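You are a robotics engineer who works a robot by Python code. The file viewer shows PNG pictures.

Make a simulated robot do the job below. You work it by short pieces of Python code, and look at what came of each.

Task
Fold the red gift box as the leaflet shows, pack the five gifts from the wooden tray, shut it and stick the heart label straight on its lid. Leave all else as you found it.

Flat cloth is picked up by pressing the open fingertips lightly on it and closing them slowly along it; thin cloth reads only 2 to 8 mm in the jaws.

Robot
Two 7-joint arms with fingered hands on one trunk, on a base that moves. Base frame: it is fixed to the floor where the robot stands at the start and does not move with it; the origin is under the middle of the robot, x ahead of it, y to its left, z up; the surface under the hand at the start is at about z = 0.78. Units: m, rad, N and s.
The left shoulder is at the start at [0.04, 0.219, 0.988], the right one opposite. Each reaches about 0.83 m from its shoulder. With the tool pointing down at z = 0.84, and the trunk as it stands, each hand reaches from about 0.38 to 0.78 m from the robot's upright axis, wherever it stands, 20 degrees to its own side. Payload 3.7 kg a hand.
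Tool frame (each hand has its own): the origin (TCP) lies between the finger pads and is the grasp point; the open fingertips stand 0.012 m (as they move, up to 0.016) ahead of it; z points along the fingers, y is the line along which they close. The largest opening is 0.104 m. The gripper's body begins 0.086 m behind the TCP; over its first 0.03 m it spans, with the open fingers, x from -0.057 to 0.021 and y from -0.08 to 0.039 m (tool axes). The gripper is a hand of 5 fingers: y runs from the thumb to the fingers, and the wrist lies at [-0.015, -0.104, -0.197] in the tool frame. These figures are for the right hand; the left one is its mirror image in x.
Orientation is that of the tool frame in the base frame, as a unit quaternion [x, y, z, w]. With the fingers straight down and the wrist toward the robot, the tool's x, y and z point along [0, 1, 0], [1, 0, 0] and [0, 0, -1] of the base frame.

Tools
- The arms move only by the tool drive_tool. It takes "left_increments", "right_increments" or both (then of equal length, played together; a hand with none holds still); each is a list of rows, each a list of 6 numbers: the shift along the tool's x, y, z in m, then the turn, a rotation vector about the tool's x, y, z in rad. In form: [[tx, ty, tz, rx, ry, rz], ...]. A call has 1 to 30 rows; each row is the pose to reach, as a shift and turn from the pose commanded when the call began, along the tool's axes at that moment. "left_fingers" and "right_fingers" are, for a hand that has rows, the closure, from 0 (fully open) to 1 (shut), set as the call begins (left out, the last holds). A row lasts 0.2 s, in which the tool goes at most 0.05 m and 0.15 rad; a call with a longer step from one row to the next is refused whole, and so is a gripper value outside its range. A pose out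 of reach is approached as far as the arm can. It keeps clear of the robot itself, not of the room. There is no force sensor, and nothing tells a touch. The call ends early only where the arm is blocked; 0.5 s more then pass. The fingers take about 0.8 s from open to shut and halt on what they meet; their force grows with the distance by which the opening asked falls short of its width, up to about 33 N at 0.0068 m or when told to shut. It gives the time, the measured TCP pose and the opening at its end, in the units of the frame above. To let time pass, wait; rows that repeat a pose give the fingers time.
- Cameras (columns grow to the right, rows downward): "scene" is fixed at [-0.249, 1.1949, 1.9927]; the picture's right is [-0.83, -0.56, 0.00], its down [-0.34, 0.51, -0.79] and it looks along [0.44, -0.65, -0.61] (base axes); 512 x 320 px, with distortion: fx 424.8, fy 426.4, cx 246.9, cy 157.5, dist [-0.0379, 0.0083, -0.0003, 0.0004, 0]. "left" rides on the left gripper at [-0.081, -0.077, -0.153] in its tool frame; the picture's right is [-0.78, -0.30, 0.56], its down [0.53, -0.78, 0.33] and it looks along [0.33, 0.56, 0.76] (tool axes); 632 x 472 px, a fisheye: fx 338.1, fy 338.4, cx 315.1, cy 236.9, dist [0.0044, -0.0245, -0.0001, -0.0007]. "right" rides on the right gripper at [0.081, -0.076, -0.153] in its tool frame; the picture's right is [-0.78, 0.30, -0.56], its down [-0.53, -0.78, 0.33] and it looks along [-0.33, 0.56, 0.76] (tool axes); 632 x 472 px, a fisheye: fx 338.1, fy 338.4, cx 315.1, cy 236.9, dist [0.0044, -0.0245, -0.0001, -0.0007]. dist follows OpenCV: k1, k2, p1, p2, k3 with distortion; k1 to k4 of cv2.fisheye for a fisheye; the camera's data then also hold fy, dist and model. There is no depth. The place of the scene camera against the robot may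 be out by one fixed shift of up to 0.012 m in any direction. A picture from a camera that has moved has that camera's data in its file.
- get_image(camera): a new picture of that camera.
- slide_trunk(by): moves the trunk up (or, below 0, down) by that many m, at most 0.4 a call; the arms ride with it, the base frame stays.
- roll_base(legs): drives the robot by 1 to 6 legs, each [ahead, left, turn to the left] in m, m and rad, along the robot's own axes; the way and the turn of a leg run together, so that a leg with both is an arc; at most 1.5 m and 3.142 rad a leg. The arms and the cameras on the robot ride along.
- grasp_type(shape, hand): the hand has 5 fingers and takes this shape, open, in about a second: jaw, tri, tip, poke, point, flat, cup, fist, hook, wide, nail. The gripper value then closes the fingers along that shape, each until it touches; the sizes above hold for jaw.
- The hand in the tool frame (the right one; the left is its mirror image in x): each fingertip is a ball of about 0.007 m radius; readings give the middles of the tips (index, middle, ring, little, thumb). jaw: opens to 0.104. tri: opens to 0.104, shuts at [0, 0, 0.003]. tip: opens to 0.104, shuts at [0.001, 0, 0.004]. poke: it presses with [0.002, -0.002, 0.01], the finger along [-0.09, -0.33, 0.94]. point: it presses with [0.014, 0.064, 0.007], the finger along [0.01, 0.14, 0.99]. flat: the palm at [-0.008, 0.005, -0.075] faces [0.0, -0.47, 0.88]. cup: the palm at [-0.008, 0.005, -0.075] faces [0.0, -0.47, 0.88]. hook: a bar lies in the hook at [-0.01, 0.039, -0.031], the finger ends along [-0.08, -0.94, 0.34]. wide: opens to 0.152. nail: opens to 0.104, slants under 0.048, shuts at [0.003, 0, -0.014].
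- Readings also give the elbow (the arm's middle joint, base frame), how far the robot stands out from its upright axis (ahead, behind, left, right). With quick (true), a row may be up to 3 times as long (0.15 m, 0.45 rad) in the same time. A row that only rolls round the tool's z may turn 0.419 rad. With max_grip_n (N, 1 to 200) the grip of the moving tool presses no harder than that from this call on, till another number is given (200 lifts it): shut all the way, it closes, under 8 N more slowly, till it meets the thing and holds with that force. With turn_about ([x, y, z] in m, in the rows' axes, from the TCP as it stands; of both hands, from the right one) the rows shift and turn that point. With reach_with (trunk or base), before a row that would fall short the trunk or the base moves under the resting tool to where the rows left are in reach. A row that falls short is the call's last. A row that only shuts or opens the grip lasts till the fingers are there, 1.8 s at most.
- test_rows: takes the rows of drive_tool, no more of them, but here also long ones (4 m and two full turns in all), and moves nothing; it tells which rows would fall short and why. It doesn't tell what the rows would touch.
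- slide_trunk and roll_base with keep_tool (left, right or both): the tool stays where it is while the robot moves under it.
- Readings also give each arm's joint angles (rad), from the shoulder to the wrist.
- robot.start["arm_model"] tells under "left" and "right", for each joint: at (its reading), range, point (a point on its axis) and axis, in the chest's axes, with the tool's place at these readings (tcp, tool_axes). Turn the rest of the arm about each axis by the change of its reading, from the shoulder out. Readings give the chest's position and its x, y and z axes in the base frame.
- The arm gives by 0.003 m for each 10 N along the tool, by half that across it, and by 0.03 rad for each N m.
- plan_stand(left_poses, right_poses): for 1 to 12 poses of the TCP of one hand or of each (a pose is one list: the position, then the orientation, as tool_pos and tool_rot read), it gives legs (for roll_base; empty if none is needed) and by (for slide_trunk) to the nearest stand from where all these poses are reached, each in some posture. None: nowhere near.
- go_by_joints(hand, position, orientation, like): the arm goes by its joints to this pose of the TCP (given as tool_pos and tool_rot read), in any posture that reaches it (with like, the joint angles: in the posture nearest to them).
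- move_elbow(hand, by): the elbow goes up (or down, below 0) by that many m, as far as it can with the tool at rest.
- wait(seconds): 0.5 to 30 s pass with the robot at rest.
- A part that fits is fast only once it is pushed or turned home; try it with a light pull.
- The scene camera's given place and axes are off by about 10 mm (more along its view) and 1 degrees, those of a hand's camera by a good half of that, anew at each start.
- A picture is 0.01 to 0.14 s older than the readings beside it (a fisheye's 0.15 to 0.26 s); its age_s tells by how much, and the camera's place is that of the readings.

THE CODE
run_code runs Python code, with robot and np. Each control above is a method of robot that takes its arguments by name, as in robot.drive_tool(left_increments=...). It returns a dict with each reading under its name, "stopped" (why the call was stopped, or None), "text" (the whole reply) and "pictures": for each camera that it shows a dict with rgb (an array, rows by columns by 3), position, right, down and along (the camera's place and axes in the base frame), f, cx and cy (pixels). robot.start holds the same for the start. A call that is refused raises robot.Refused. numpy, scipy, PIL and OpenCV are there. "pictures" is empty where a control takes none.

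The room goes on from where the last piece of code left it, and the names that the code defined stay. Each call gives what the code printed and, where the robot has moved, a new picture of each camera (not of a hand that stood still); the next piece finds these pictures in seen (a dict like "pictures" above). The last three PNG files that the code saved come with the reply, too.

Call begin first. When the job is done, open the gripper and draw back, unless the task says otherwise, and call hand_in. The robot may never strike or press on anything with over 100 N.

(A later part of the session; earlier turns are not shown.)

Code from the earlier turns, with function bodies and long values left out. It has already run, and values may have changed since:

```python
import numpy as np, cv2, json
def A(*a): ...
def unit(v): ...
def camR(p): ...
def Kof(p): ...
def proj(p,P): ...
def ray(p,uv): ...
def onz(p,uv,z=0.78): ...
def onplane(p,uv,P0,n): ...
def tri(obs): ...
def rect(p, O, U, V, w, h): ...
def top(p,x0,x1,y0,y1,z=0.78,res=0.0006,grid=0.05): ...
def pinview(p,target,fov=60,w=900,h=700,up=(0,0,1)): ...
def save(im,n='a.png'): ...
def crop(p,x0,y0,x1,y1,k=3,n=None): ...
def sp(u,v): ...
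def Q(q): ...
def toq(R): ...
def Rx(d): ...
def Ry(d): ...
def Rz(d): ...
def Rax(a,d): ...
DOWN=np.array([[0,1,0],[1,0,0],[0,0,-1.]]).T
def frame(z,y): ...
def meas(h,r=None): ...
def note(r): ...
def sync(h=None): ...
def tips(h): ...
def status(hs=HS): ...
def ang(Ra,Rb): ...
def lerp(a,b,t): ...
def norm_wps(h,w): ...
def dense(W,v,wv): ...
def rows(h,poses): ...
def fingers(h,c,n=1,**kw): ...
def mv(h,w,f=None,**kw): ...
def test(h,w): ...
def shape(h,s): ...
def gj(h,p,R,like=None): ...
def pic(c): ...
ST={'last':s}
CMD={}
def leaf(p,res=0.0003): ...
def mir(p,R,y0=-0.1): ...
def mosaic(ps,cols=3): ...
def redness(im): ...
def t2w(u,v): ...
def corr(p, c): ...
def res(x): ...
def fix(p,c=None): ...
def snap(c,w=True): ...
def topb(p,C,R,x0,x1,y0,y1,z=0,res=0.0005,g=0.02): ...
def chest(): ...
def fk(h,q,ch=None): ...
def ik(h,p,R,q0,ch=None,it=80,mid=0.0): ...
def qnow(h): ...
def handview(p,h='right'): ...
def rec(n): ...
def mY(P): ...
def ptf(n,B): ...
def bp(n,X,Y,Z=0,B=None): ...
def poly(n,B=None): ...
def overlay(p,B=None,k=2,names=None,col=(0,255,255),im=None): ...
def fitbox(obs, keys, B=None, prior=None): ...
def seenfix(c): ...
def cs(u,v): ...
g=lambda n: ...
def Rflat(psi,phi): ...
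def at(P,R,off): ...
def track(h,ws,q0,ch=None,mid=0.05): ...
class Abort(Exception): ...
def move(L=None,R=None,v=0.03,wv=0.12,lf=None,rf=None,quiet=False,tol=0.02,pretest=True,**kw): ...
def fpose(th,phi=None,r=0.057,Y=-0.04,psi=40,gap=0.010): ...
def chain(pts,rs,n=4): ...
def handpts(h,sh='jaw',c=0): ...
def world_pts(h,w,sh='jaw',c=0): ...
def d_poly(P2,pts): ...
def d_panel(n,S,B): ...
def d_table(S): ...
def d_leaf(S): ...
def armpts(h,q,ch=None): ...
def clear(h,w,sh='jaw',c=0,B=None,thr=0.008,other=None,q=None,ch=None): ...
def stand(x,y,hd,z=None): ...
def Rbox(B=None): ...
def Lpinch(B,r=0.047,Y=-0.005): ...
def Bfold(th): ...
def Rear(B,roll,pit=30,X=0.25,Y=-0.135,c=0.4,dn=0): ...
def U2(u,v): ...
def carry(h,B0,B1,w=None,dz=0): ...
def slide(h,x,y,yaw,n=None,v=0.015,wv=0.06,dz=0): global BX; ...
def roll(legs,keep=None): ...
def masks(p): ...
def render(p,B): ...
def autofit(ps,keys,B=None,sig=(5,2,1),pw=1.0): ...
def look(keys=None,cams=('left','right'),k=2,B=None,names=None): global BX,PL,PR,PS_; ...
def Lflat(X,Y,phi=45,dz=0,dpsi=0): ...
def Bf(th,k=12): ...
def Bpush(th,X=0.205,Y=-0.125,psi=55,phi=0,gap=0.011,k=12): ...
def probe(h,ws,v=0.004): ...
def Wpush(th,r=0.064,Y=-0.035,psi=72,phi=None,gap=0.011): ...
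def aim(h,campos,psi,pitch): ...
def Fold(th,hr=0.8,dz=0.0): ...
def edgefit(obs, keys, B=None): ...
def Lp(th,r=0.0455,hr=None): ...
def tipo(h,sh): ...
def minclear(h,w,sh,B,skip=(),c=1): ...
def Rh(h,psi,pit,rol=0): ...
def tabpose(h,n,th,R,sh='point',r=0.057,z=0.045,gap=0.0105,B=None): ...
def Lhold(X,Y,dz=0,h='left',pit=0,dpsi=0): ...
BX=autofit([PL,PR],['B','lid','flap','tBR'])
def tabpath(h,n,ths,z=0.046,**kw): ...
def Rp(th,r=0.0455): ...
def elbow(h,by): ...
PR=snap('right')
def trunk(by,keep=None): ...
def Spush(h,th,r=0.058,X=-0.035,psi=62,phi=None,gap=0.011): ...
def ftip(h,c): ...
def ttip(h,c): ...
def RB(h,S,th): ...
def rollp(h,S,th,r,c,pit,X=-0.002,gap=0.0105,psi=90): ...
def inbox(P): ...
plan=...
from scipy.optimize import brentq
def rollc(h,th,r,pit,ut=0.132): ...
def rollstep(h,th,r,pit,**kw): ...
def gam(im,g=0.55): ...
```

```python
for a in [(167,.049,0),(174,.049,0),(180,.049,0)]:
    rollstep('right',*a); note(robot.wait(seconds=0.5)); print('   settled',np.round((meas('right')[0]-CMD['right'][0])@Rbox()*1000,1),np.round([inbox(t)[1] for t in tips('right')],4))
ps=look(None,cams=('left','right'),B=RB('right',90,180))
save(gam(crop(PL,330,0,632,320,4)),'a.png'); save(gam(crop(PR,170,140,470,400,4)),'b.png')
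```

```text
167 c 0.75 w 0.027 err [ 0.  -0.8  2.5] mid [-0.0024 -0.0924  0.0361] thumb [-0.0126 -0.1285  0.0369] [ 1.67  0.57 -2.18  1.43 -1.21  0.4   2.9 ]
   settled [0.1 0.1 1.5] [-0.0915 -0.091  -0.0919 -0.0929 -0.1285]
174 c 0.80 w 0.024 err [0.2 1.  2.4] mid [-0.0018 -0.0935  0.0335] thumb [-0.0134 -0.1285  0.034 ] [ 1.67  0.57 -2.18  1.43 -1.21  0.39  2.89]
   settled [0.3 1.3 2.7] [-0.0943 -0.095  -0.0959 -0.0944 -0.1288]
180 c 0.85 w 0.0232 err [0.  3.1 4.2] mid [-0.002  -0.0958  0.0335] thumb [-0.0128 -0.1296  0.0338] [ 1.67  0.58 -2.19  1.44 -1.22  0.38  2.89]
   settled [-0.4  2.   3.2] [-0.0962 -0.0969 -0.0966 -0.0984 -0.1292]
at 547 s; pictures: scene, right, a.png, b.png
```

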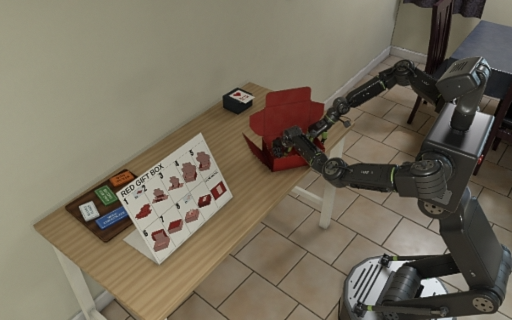

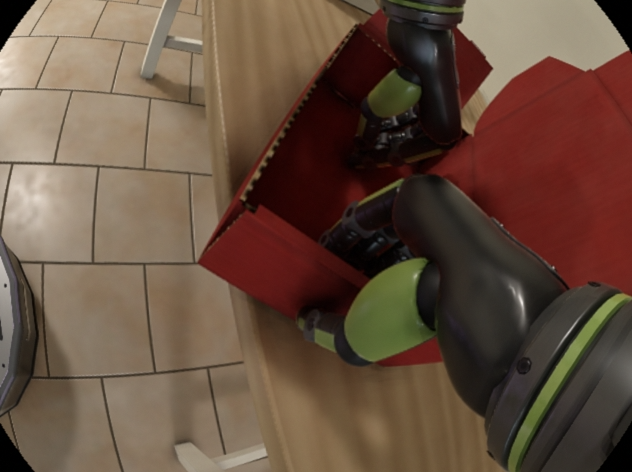

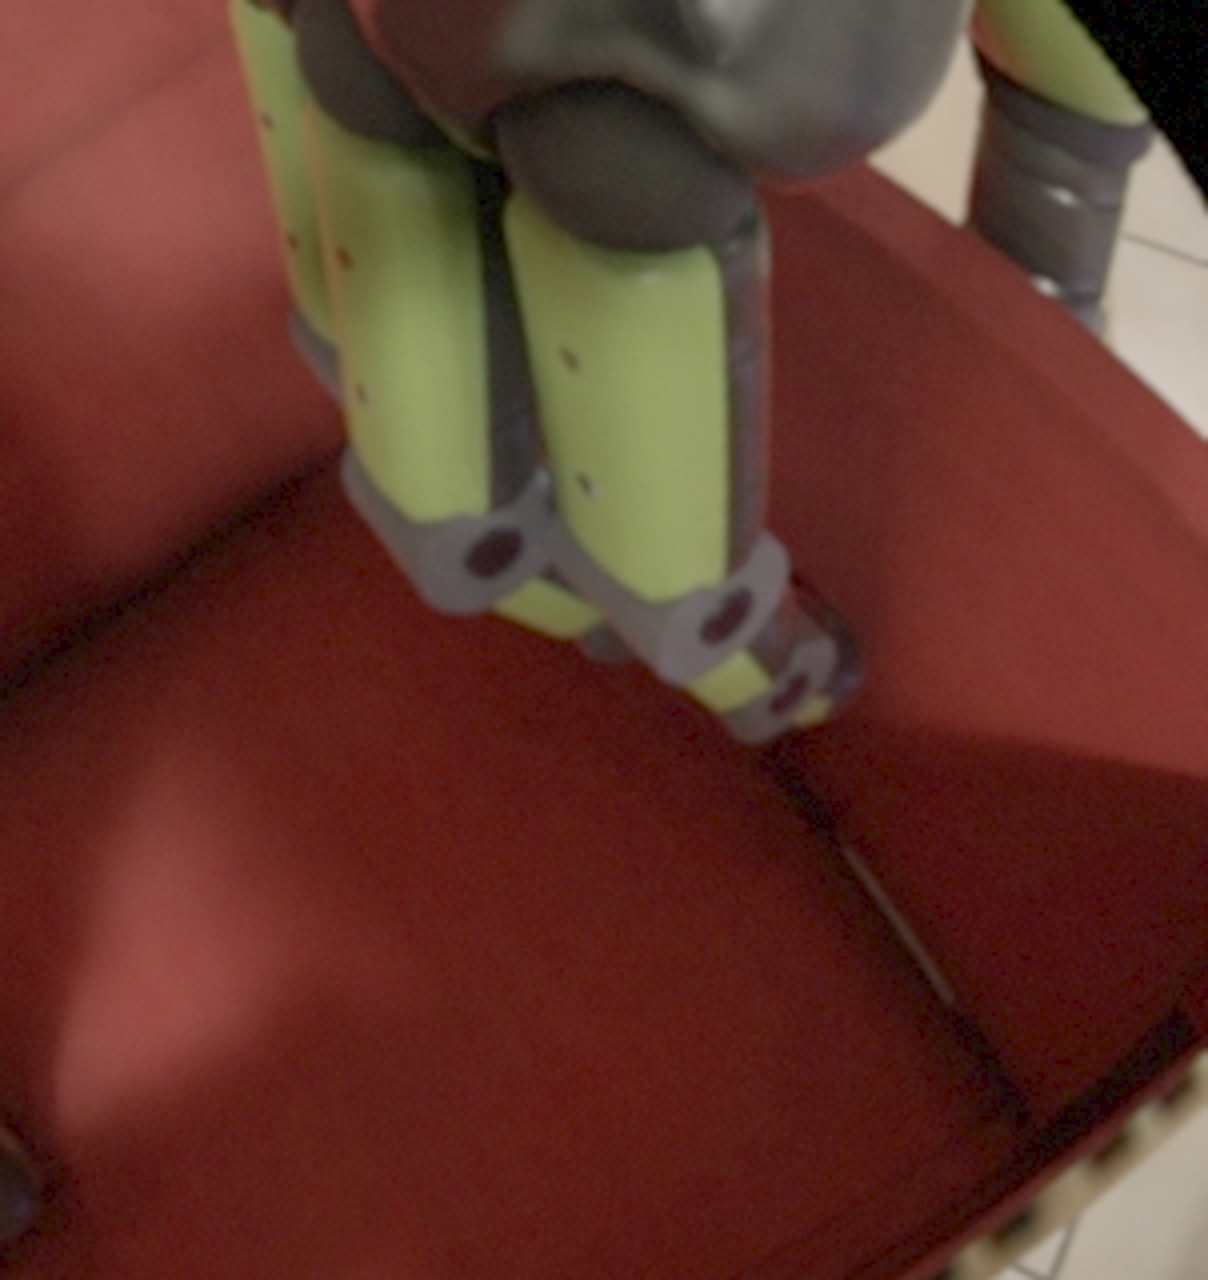

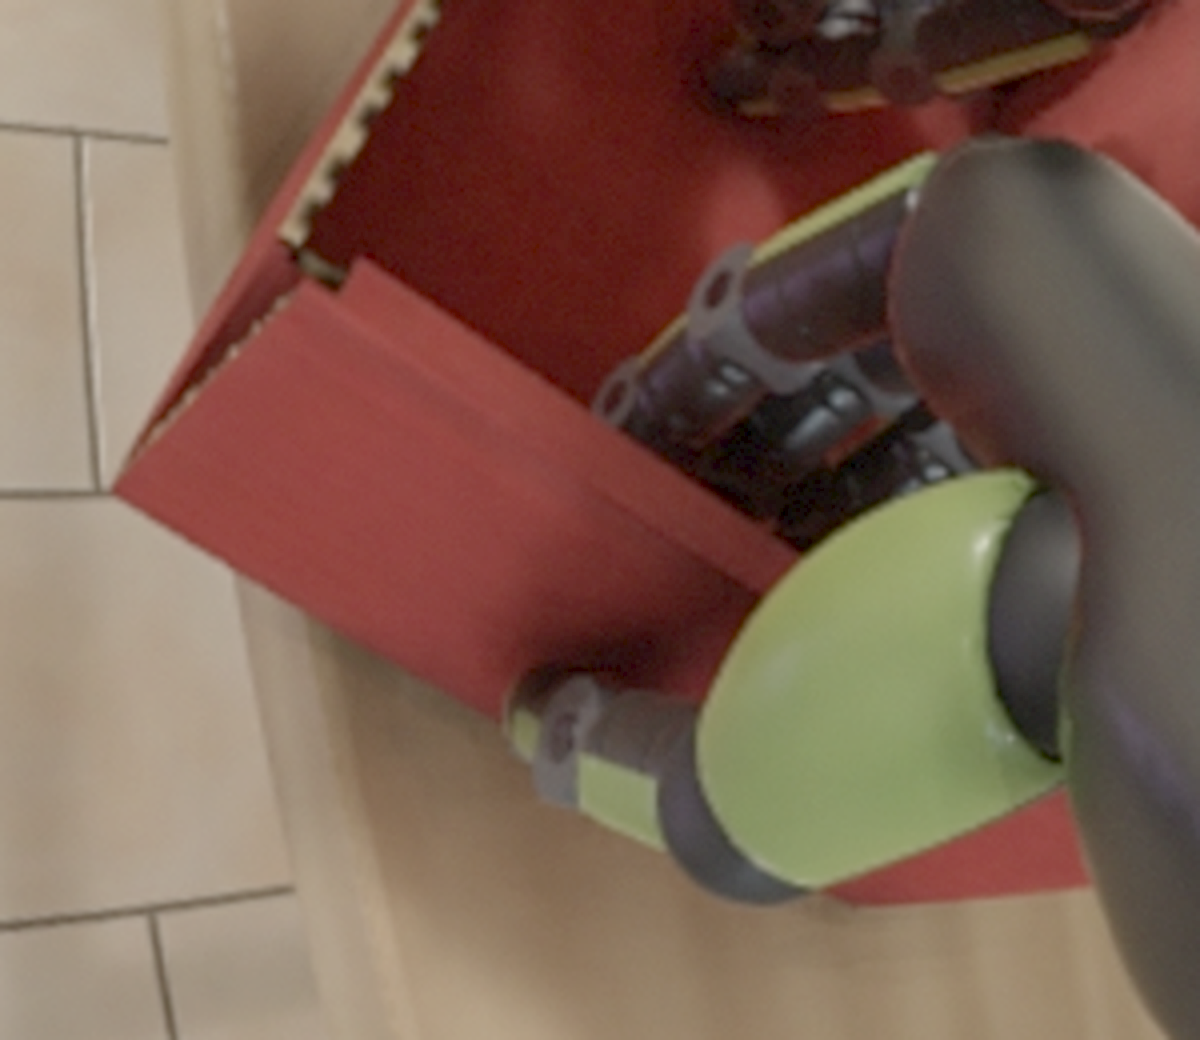

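```python
for uv in [(330+845/4,845/4),(330+950/4,1000/4),(330+1030/4,1125/4)]:
    print([np.round(inbox(onz(PL,[uv],BX['z']+z)[0]),4) for z in (0.0,0.004)])
for uv in [(1183/2,418/2),(1215/2,465/2)]: print('slot',np.round(inbox(onz(PL,[uv],BX['z'])[0]),4))
print(ST['last']['right_grip_width']); status()
```

```text
[array([-0.0277, -0.0925,  0.    ]), array([-0.029 , -0.0915,  0.004 ])]
[array([-0.0522, -0.0923,  0.    ]), array([-0.0529, -0.0912,  0.004 ])]
[array([-0.0708, -0.0927,  0.    ]), array([-0.0712, -0.0916,  0.004 ])]
slot [-0.0432 -0.1165  0.    ]
slot [-0.0581 -0.1162  0.    ]
0.0225
left pos [ 0.4631 -0.1242  0.795 ] err mm [ 2.8 -0.1  7.2] ang [ 0.3 -0.5  0. ] w 0.0 q [ 1.12  0.   -0.98  0.66  0.95 -0.89 -0.19] el [0.13 0.09 1.02]
right pos [ 0.3637 -0.2377  0.8142] err mm [1.  1.8 3.2] ang [ 0.3 -0.5  0. ] w 0.0225 q [ 1.67  0.58 -2.18  1.44 -1.22  0.38  2.89] el [ 0.11 -0.5   1.16]
at 547 s; pictures: none, as the robot has not moved
```

```python
def rep(h):
    note(robot.wait(seconds=0.5)); print('w',ST['last'][h+'_grip_width'],'err',np.round((meas(h)[0]-CMD[h][0])@Rbox()*1000,1),'tipsY',np.round([inbox(t)[1] for t in tips(h)],4),'z',np.round(inbox(tips(h)[1])[2],4))
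p,R=CMD['right']
mv('right',[(p+A(0,0,0.004),R)],v=0.002,quiet=True); rep('right')
mv('right',[(p+A(0,0,0.007),R)],v=0.002,quiet=True); rep('right')
fingers('right',1,n=3,quiet=True); rep('right')
PL=snap('left',False); PR=snap('right',False)
save(gam(crop(PL,330,0,632,320,4)),'a.png'); save(gam(crop(PR,170,140,470,400,4)),'b.png')
```

```text
w 0.0222 err [-0.3  1.5 -0.4] tipsY [-0.0968 -0.0953 -0.0971 -0.0988 -0.1297] z 0.0331
w 0.0199 err [-0.5  1.6 -2.5] tipsY [-0.0977 -0.0969 -0.0971 -0.0997 -0.1291] z 0.0335
w 0.0195 err [-0.4  1.4 -2.5] tipsY [-0.0994 -0.0971 -0.0994 -0.0999 -0.1294] z 0.0335
at 551 s; pictures: scene, right, a.png, b.png
```

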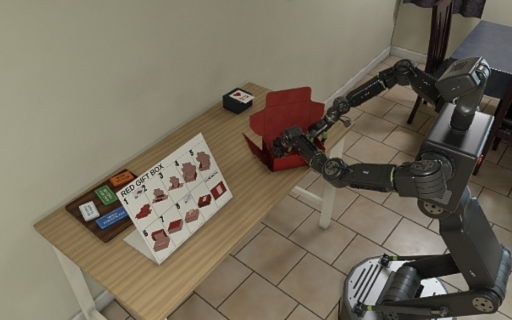

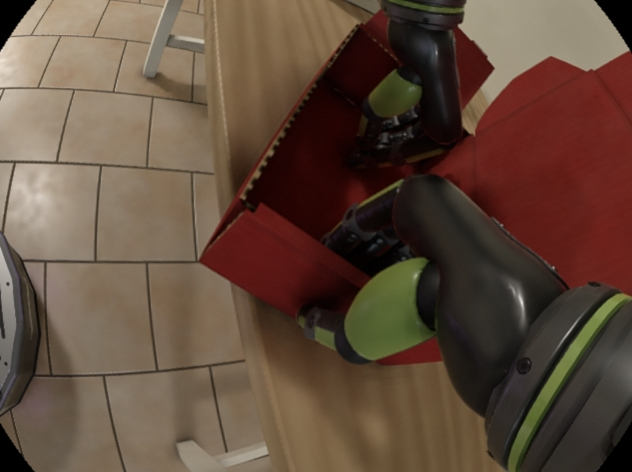

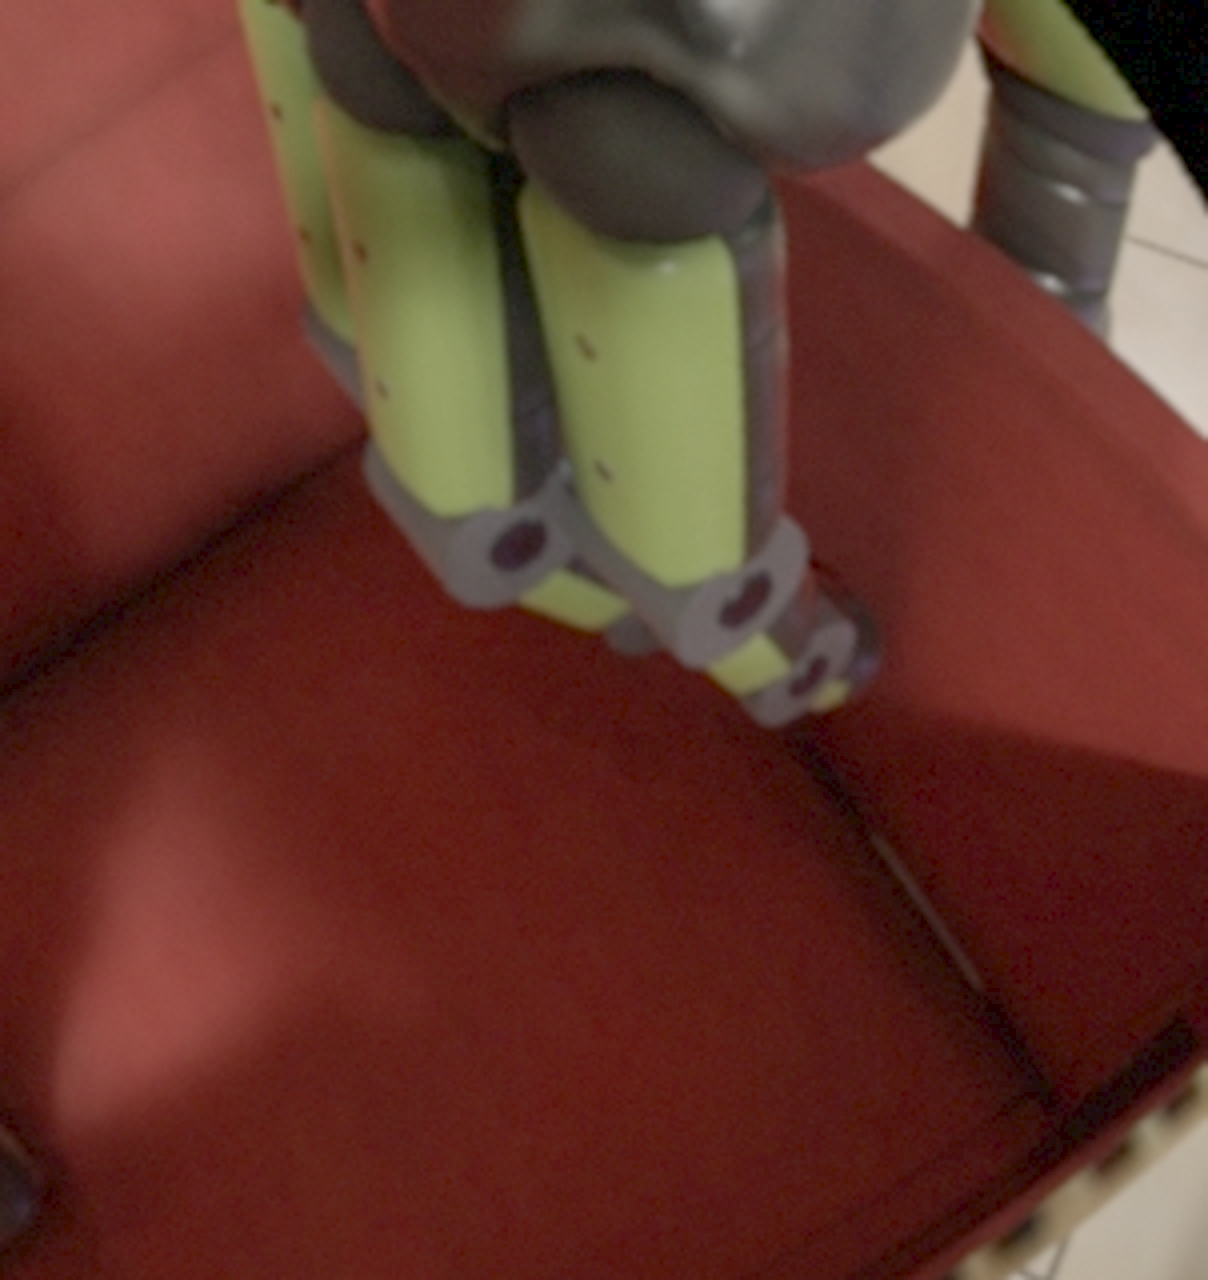

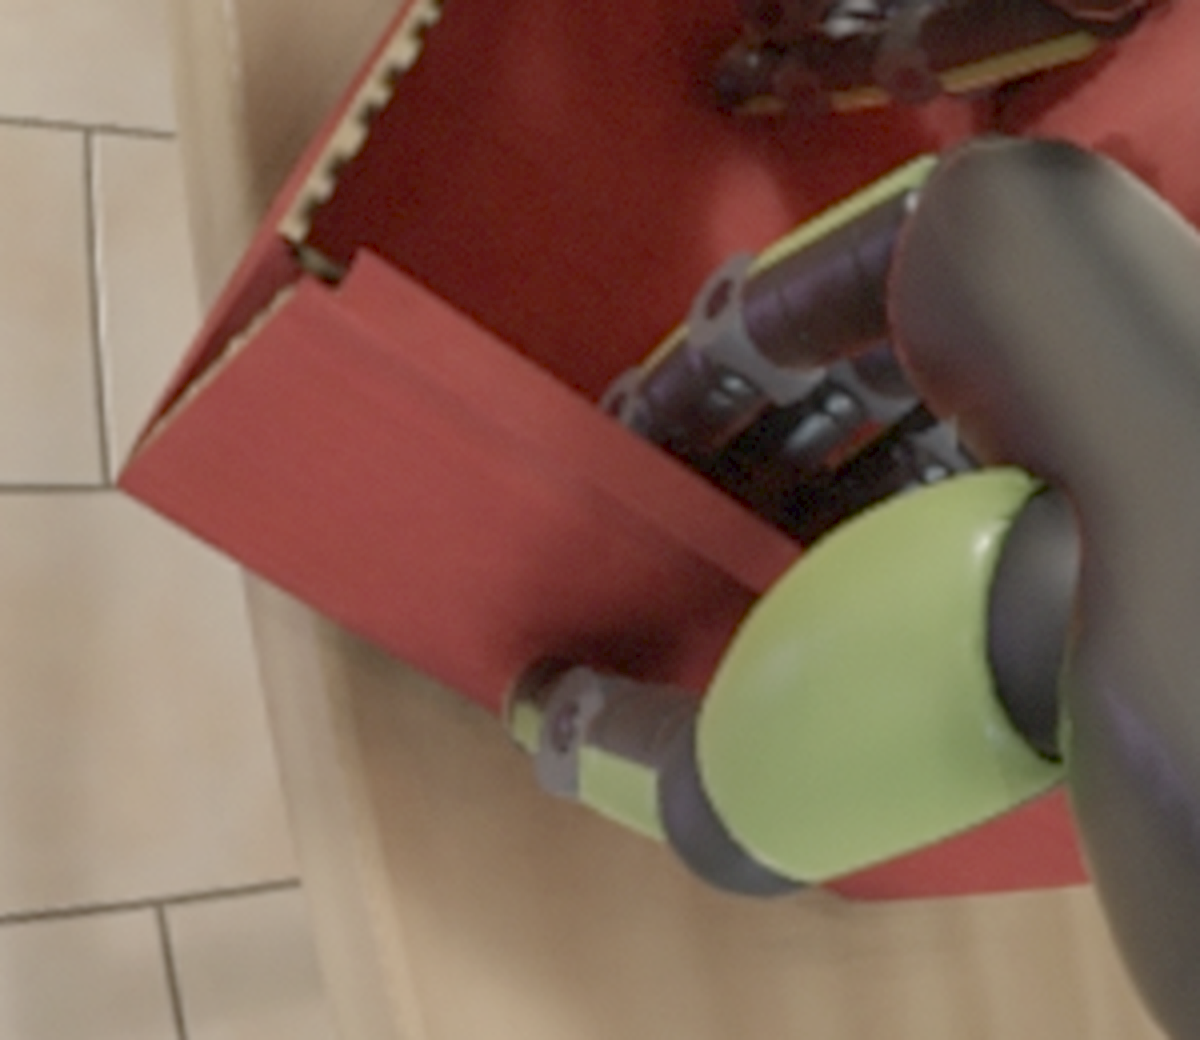

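```python
fingers('right',1,n=4,quiet=True,max_grip_n=33); rep('right'); rep('right')
PL=snap('left',False); PR=snap('right',False)
save(gam(crop(PL,330,0,632,320,4)),'a.png'); save(gam(crop(PR,170,140,470,400,4)),'b.png')
```

```text
w 0.0101 err [ 0.3 -1.  -3.3] tipsY [-0.1069 -0.1066 -0.1053 -0.1055 -0.1248] z 0.034
w 0.0095 err [ 0.3 -0.9 -3.3] tipsY [-0.108  -0.1065 -0.1057 -0.1063 -0.126 ] z 0.0336
at 553 s; pictures: scene, right, a.png, b.png
```

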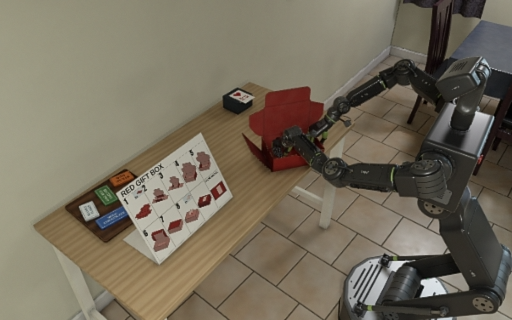

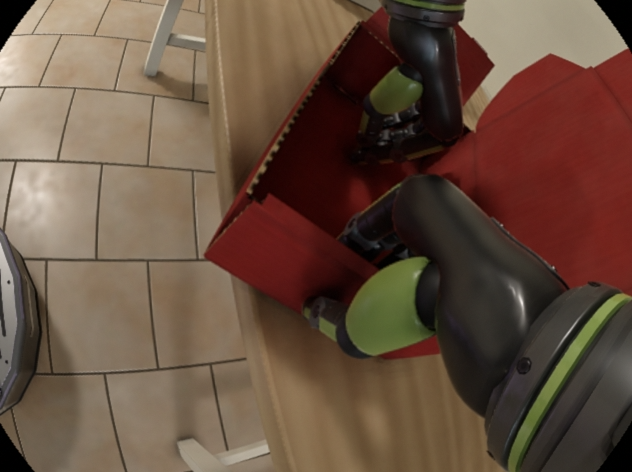

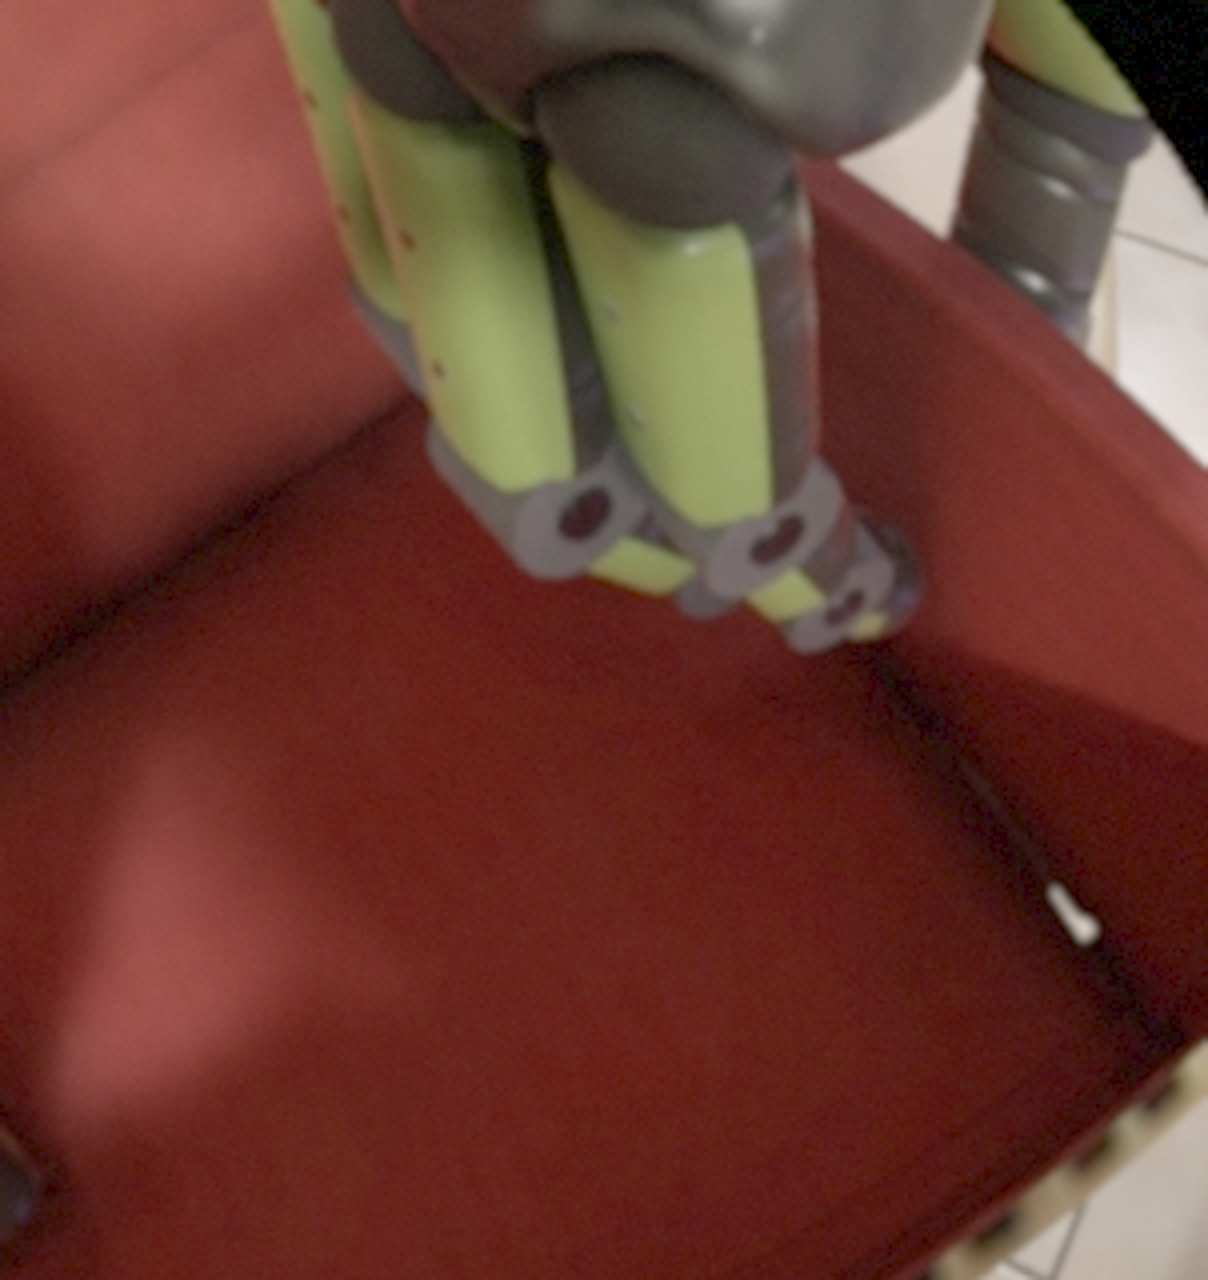

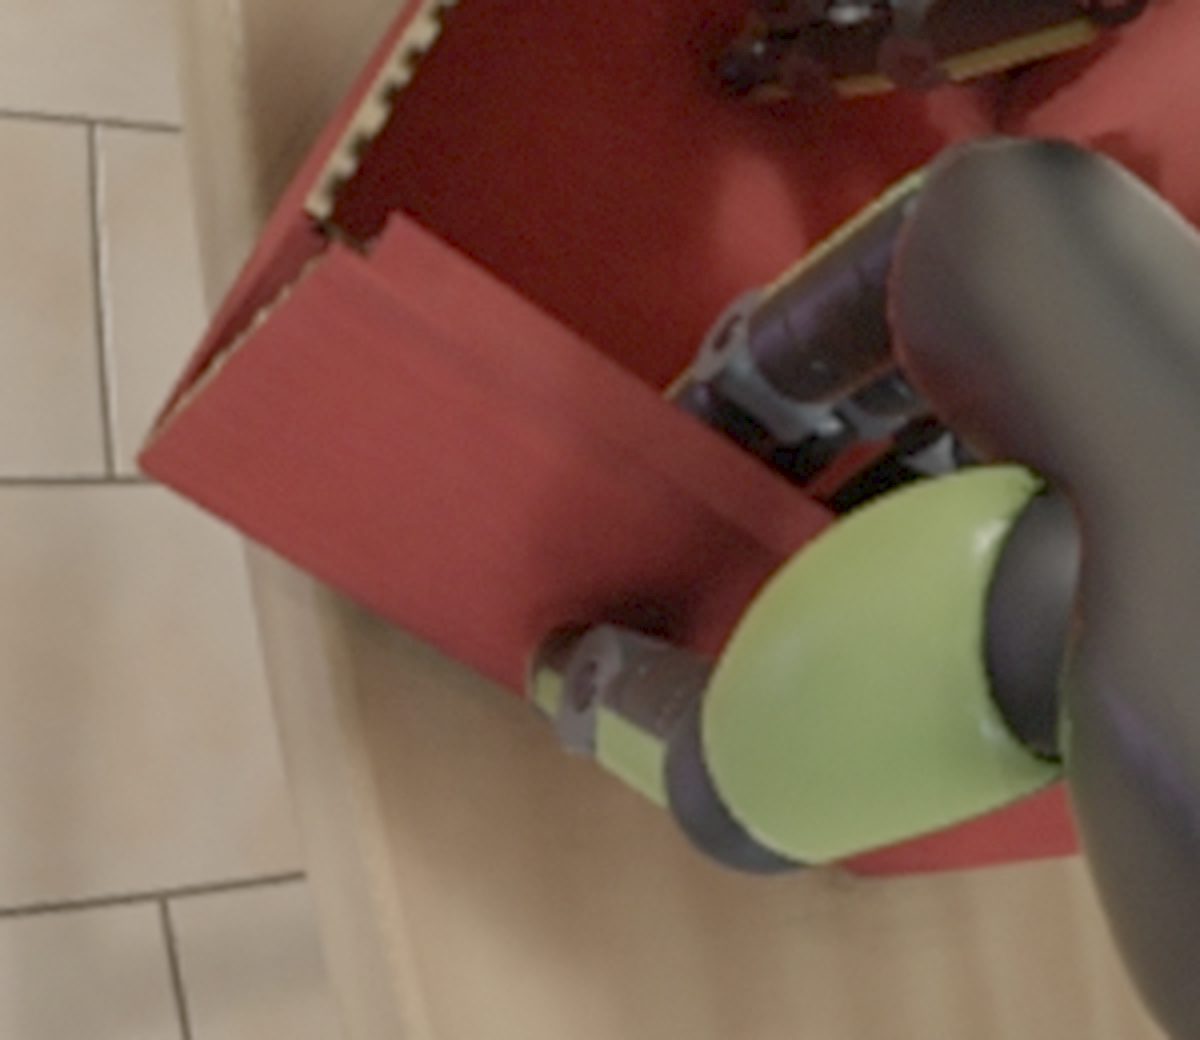

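```python
p,R=CMD['right']
mv('right',[(p+A(0,0,-0.006),R)],v=0.002,quiet=True); rep('right')
PL0=snap('left',False)
fingers('right',0.6,n=3,quiet=True); rep('right')
PL=snap('left',False); PR=snap('right',False)
save(np.hstack([gam(crop(PL0,430,0,632,320,3)),gam(crop(PL,430,0,632,320,3))]),'a.png'); save(gam(crop(PR,170,140,470,400,4)),'b.png')
```

```text
w 0.0094 err [ 1.1 -1.2  3. ] tipsY [-0.1084 -0.1073 -0.1067 -0.1067 -0.1264] z 0.0348
w 0.0404 err [ 0.5  1.2 -0.4] tipsY [-0.0881 -0.0868 -0.0865 -0.0838 -0.1435] z 0.0284
at 556 s; pictures: scene, right, a.png, b.png
```

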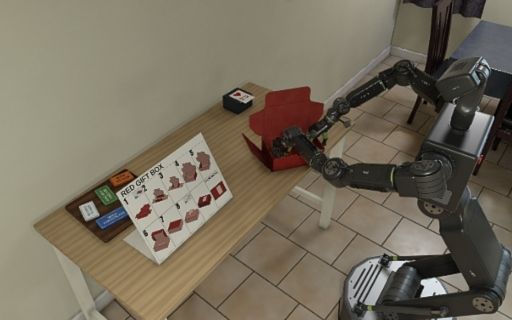

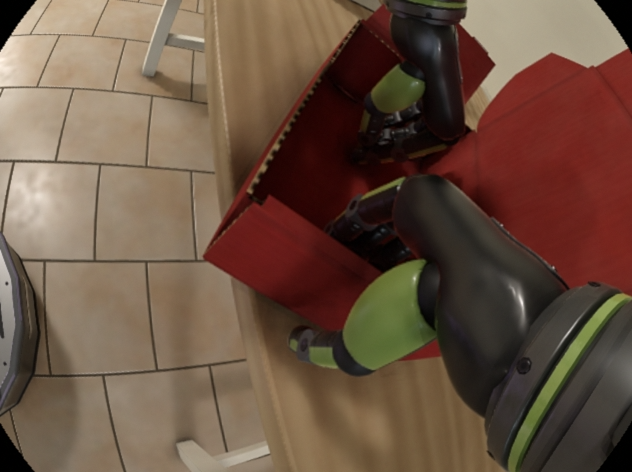

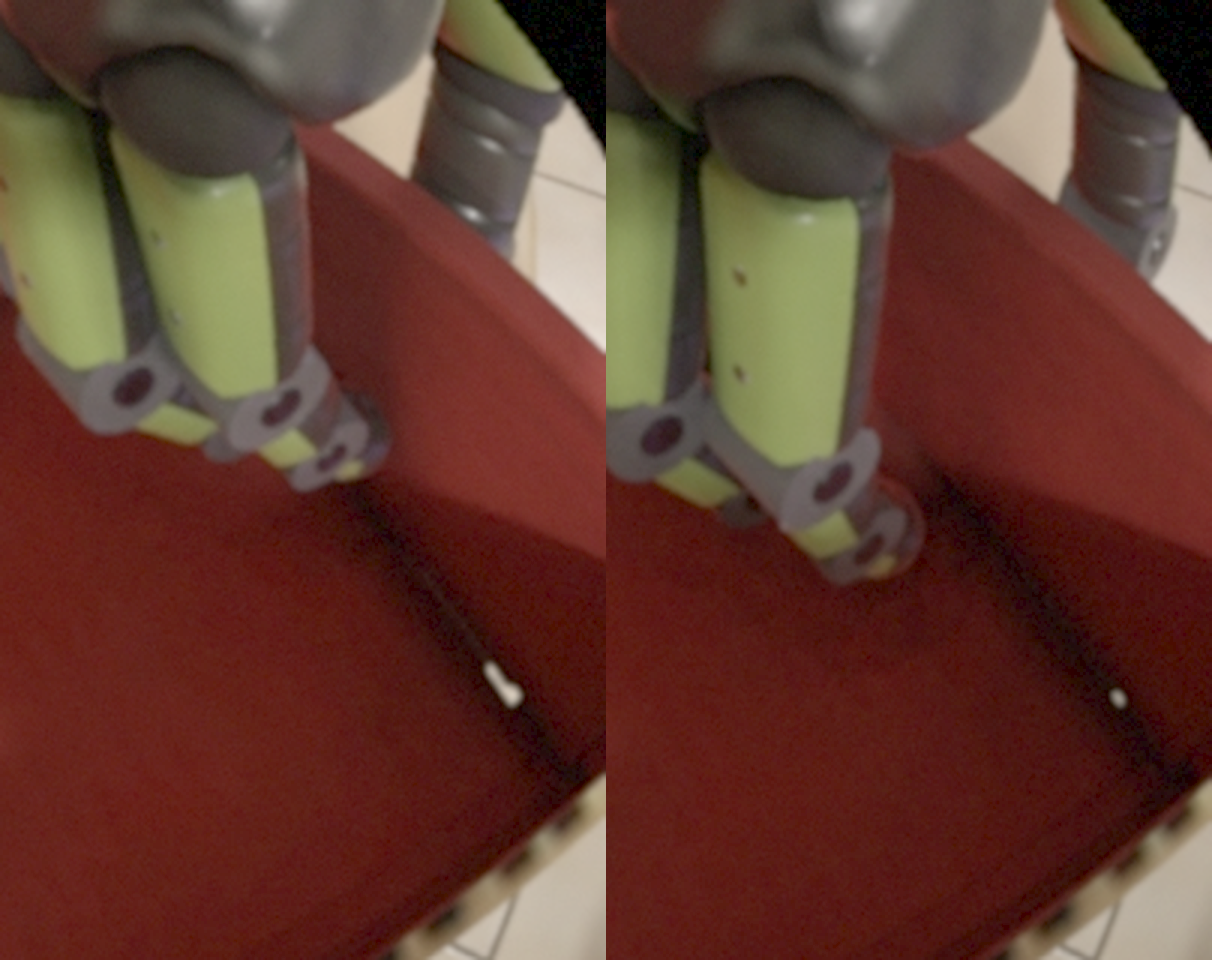

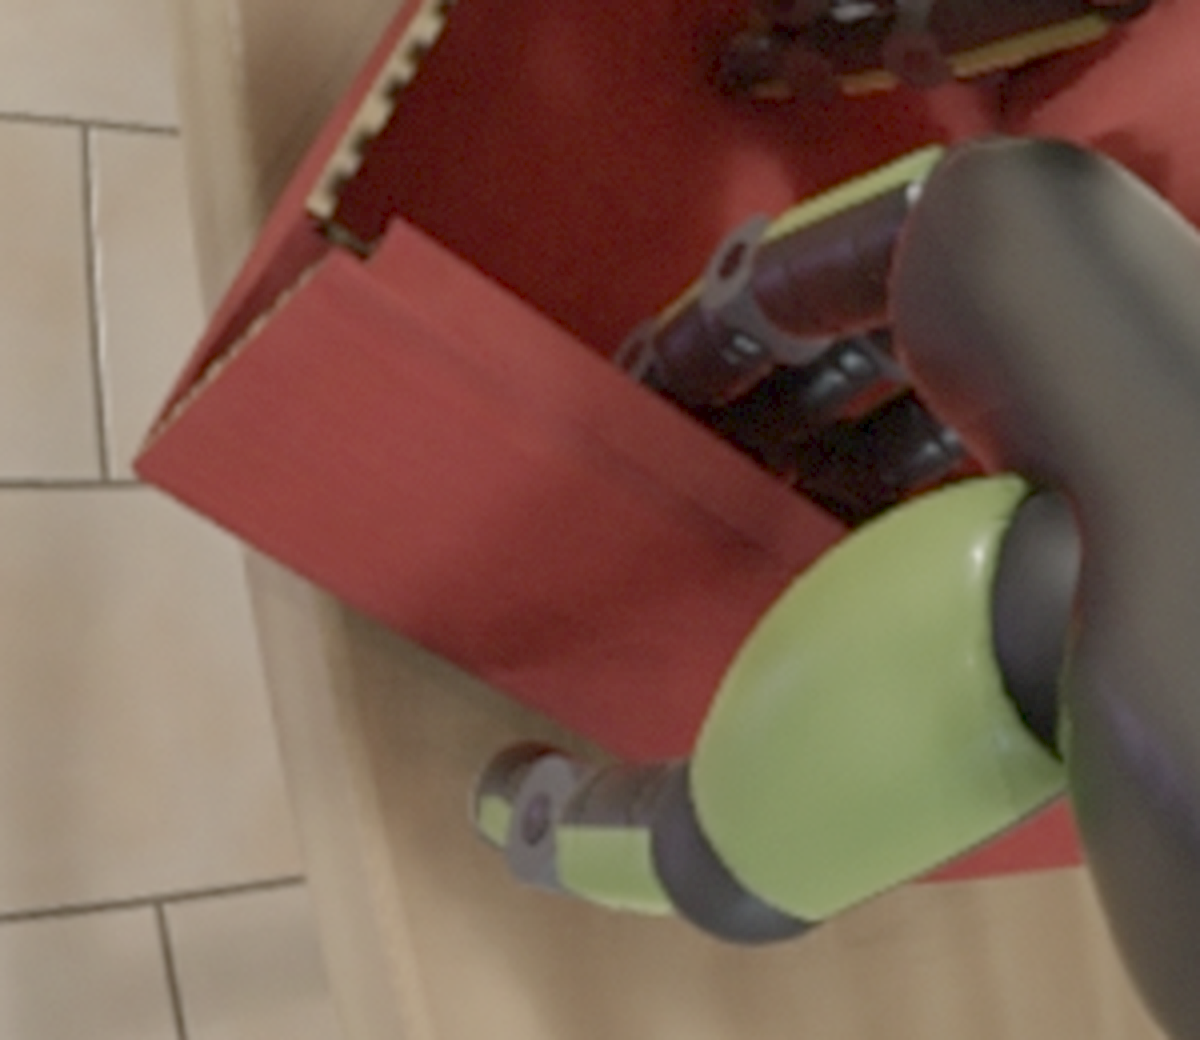

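```python
p,R=CMD['right']
mv('right',[(p+A(0,0,0.075),R)],v=0.015,quiet=True)
ps=look(None,cams=('left','right'),B=RB('right',90,180))
save(gam(crop(PL,380,0,632,320,4)),'a.png'); save(gam(crop(PR,130,180,430,472,4)),'c.png')
```

```text
at 558 s; pictures: scene, right, b.png, a.png, c.png
```

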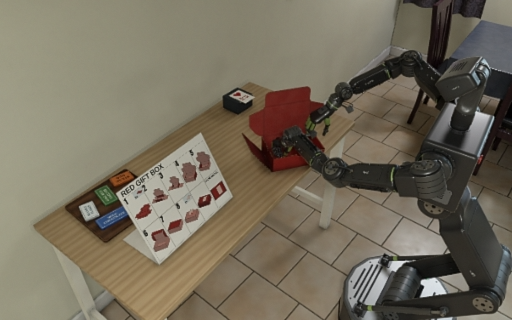

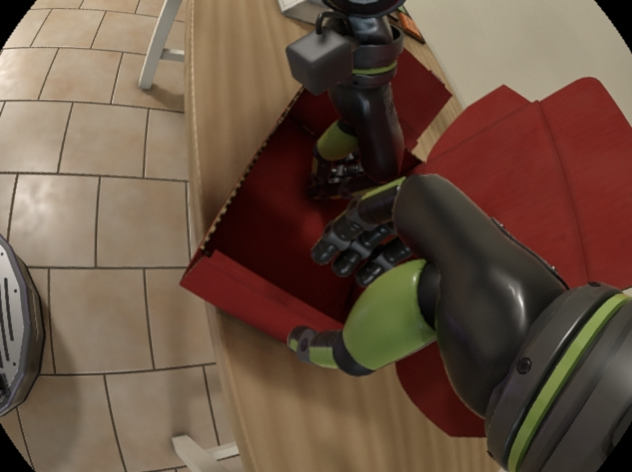

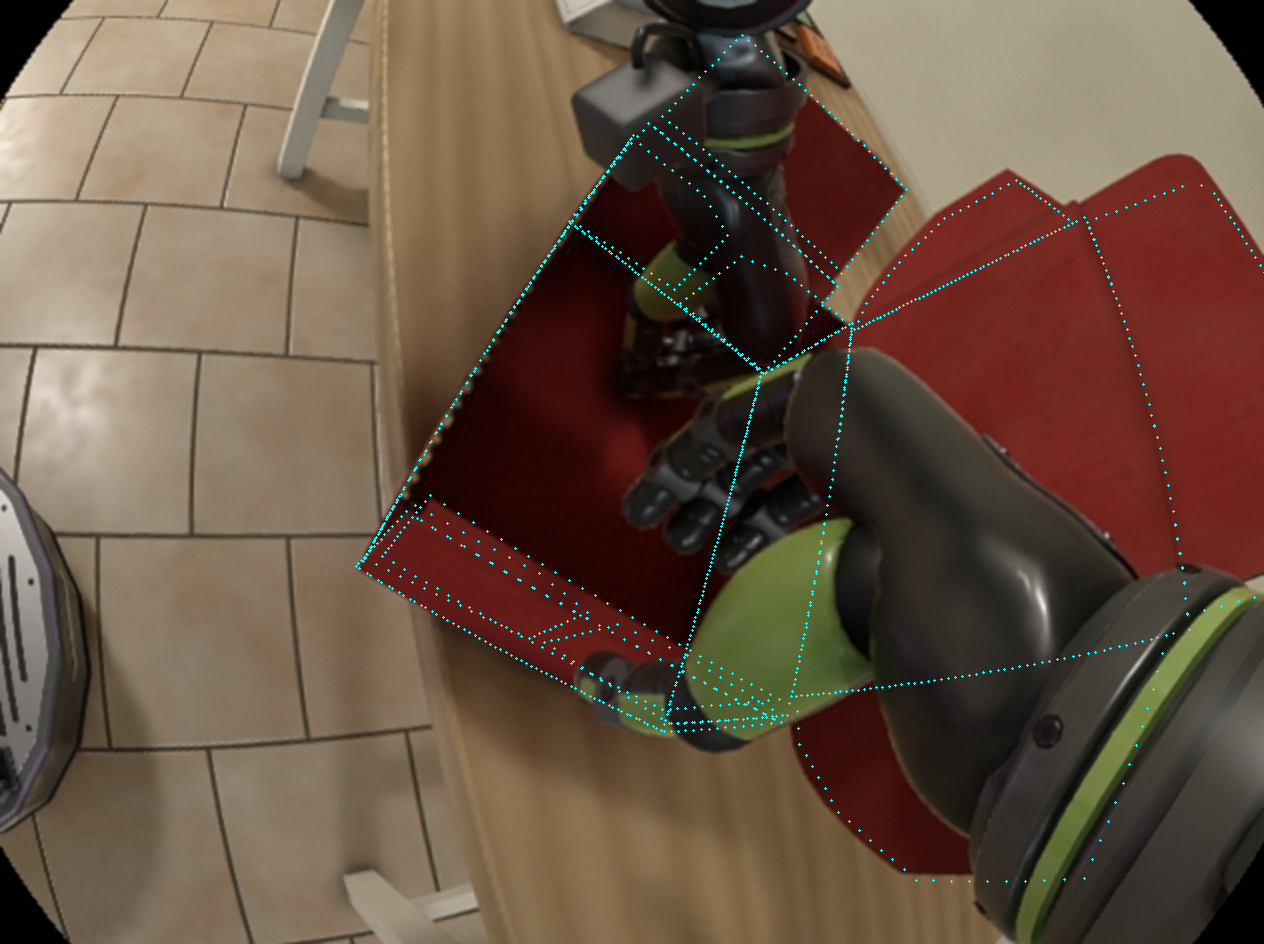

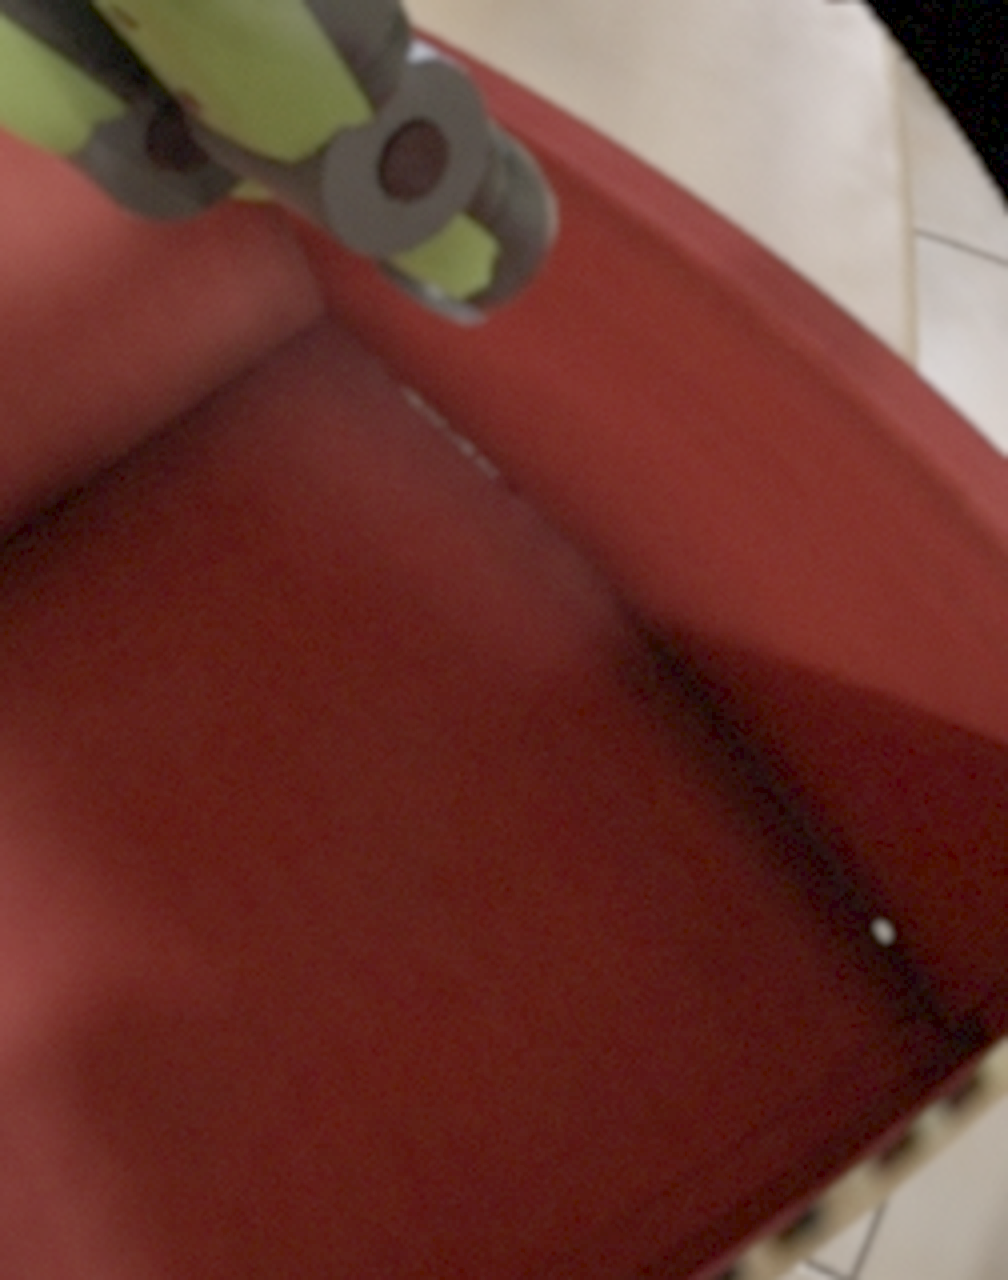

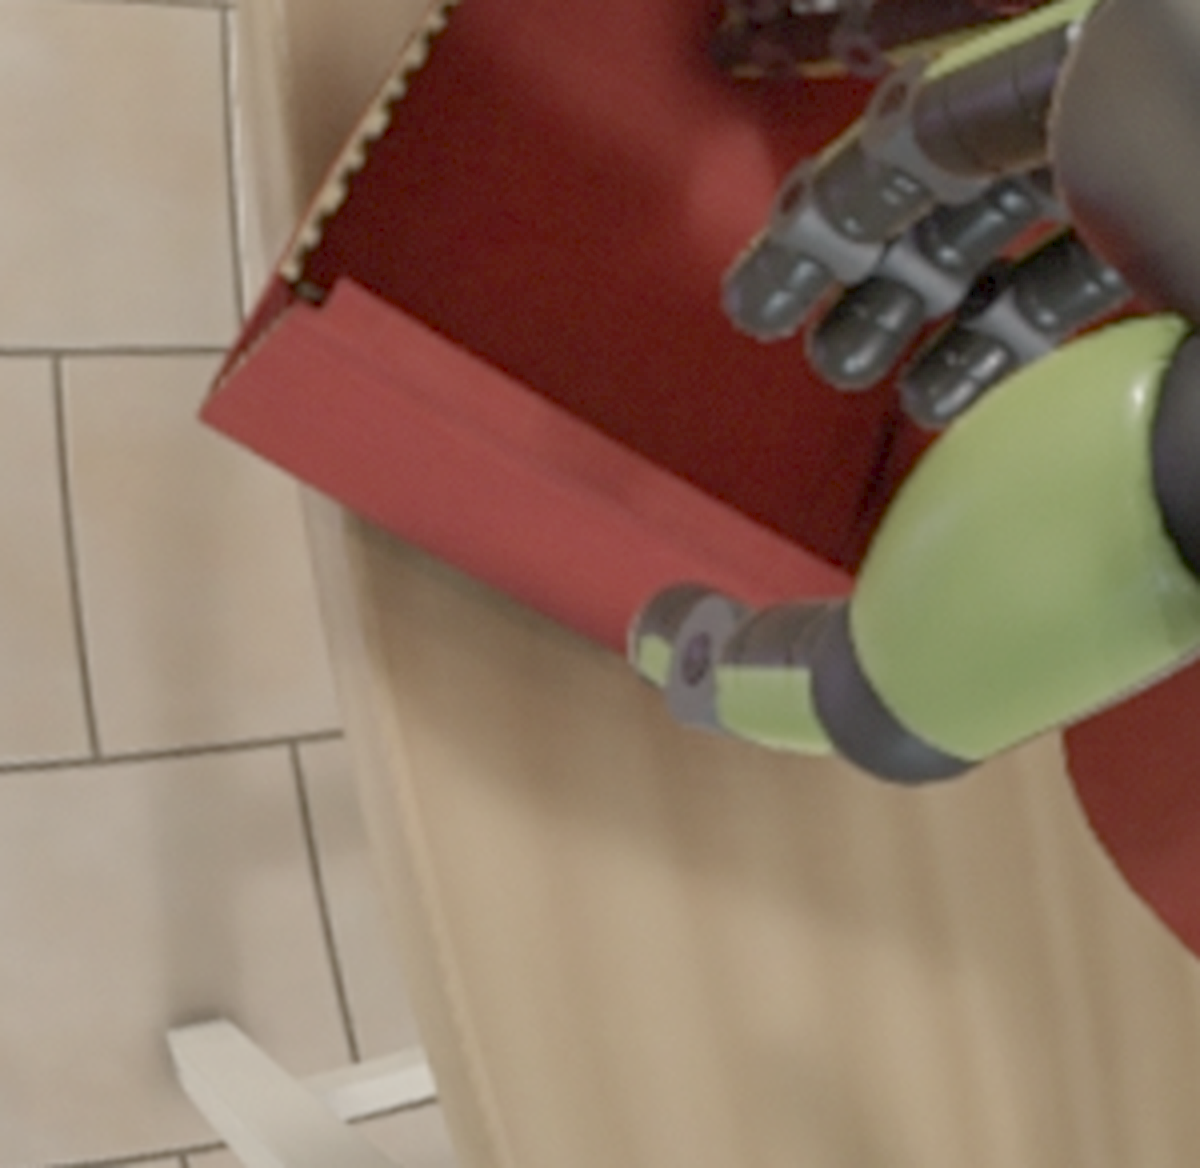

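```python
BX.update(SR=90,TR=90,IR=90,tFR=90,tBR=90,F=87,flap=12)
p,R=CMD['right']
mv('right',[(p+A(-0.01,-0.03,0.04),R),(A(0.30,-0.40,0.97),Rz(30)@Ry(-15)@DOWN)],v=0.03)
mv('left',[Lhold(-0.01,0.035,0.02)],v=0.01,quiet=True)
mv('left',[Lhold(-0.015,0.03,0.10)],v=0.025,quiet=True)
ps=look(['x','y','yaw','B','lid','flap'],cams=('left','right'))
```

```text
Traceback (most recent call last):
  File "code107", line 3, in <module>
    mv('right',[(p+A(-0.01,-0.03,0.04),R),(A(0.30,-0.40,0.97),Rz(30)@Ry(-15)@DOWN)],v=0.03)
    ~~^^^^^^^^^^^^^^^^^^^^^^^^^^^^^^^^^^^^^^^^^^^^^^^^^^^^^^^^^^^^^^^^^^^^^^^^^^^^^^^^^^^^^
Abort: TEST (rows from 0 of 7): right hand would fall short: row 6, 7 (row 6: joint 3, 7 at its end (1 is at the shoulder); short by 0.029 m and 0.087 rad; another posture of the arm reaches the last pose; with reach_with the robot looks for a place from which the rows are in reach)
right fingertips at the last pose, as now bent (base frame): [[0.321, -0.381, 0.973], [0.33, -0.395, 0.973], [0.338, -0.411, 0.977], [0.345, -0.424, 0.99], [0.277, -0.414, 0.96]]
at 558 s; pictures: scene
```

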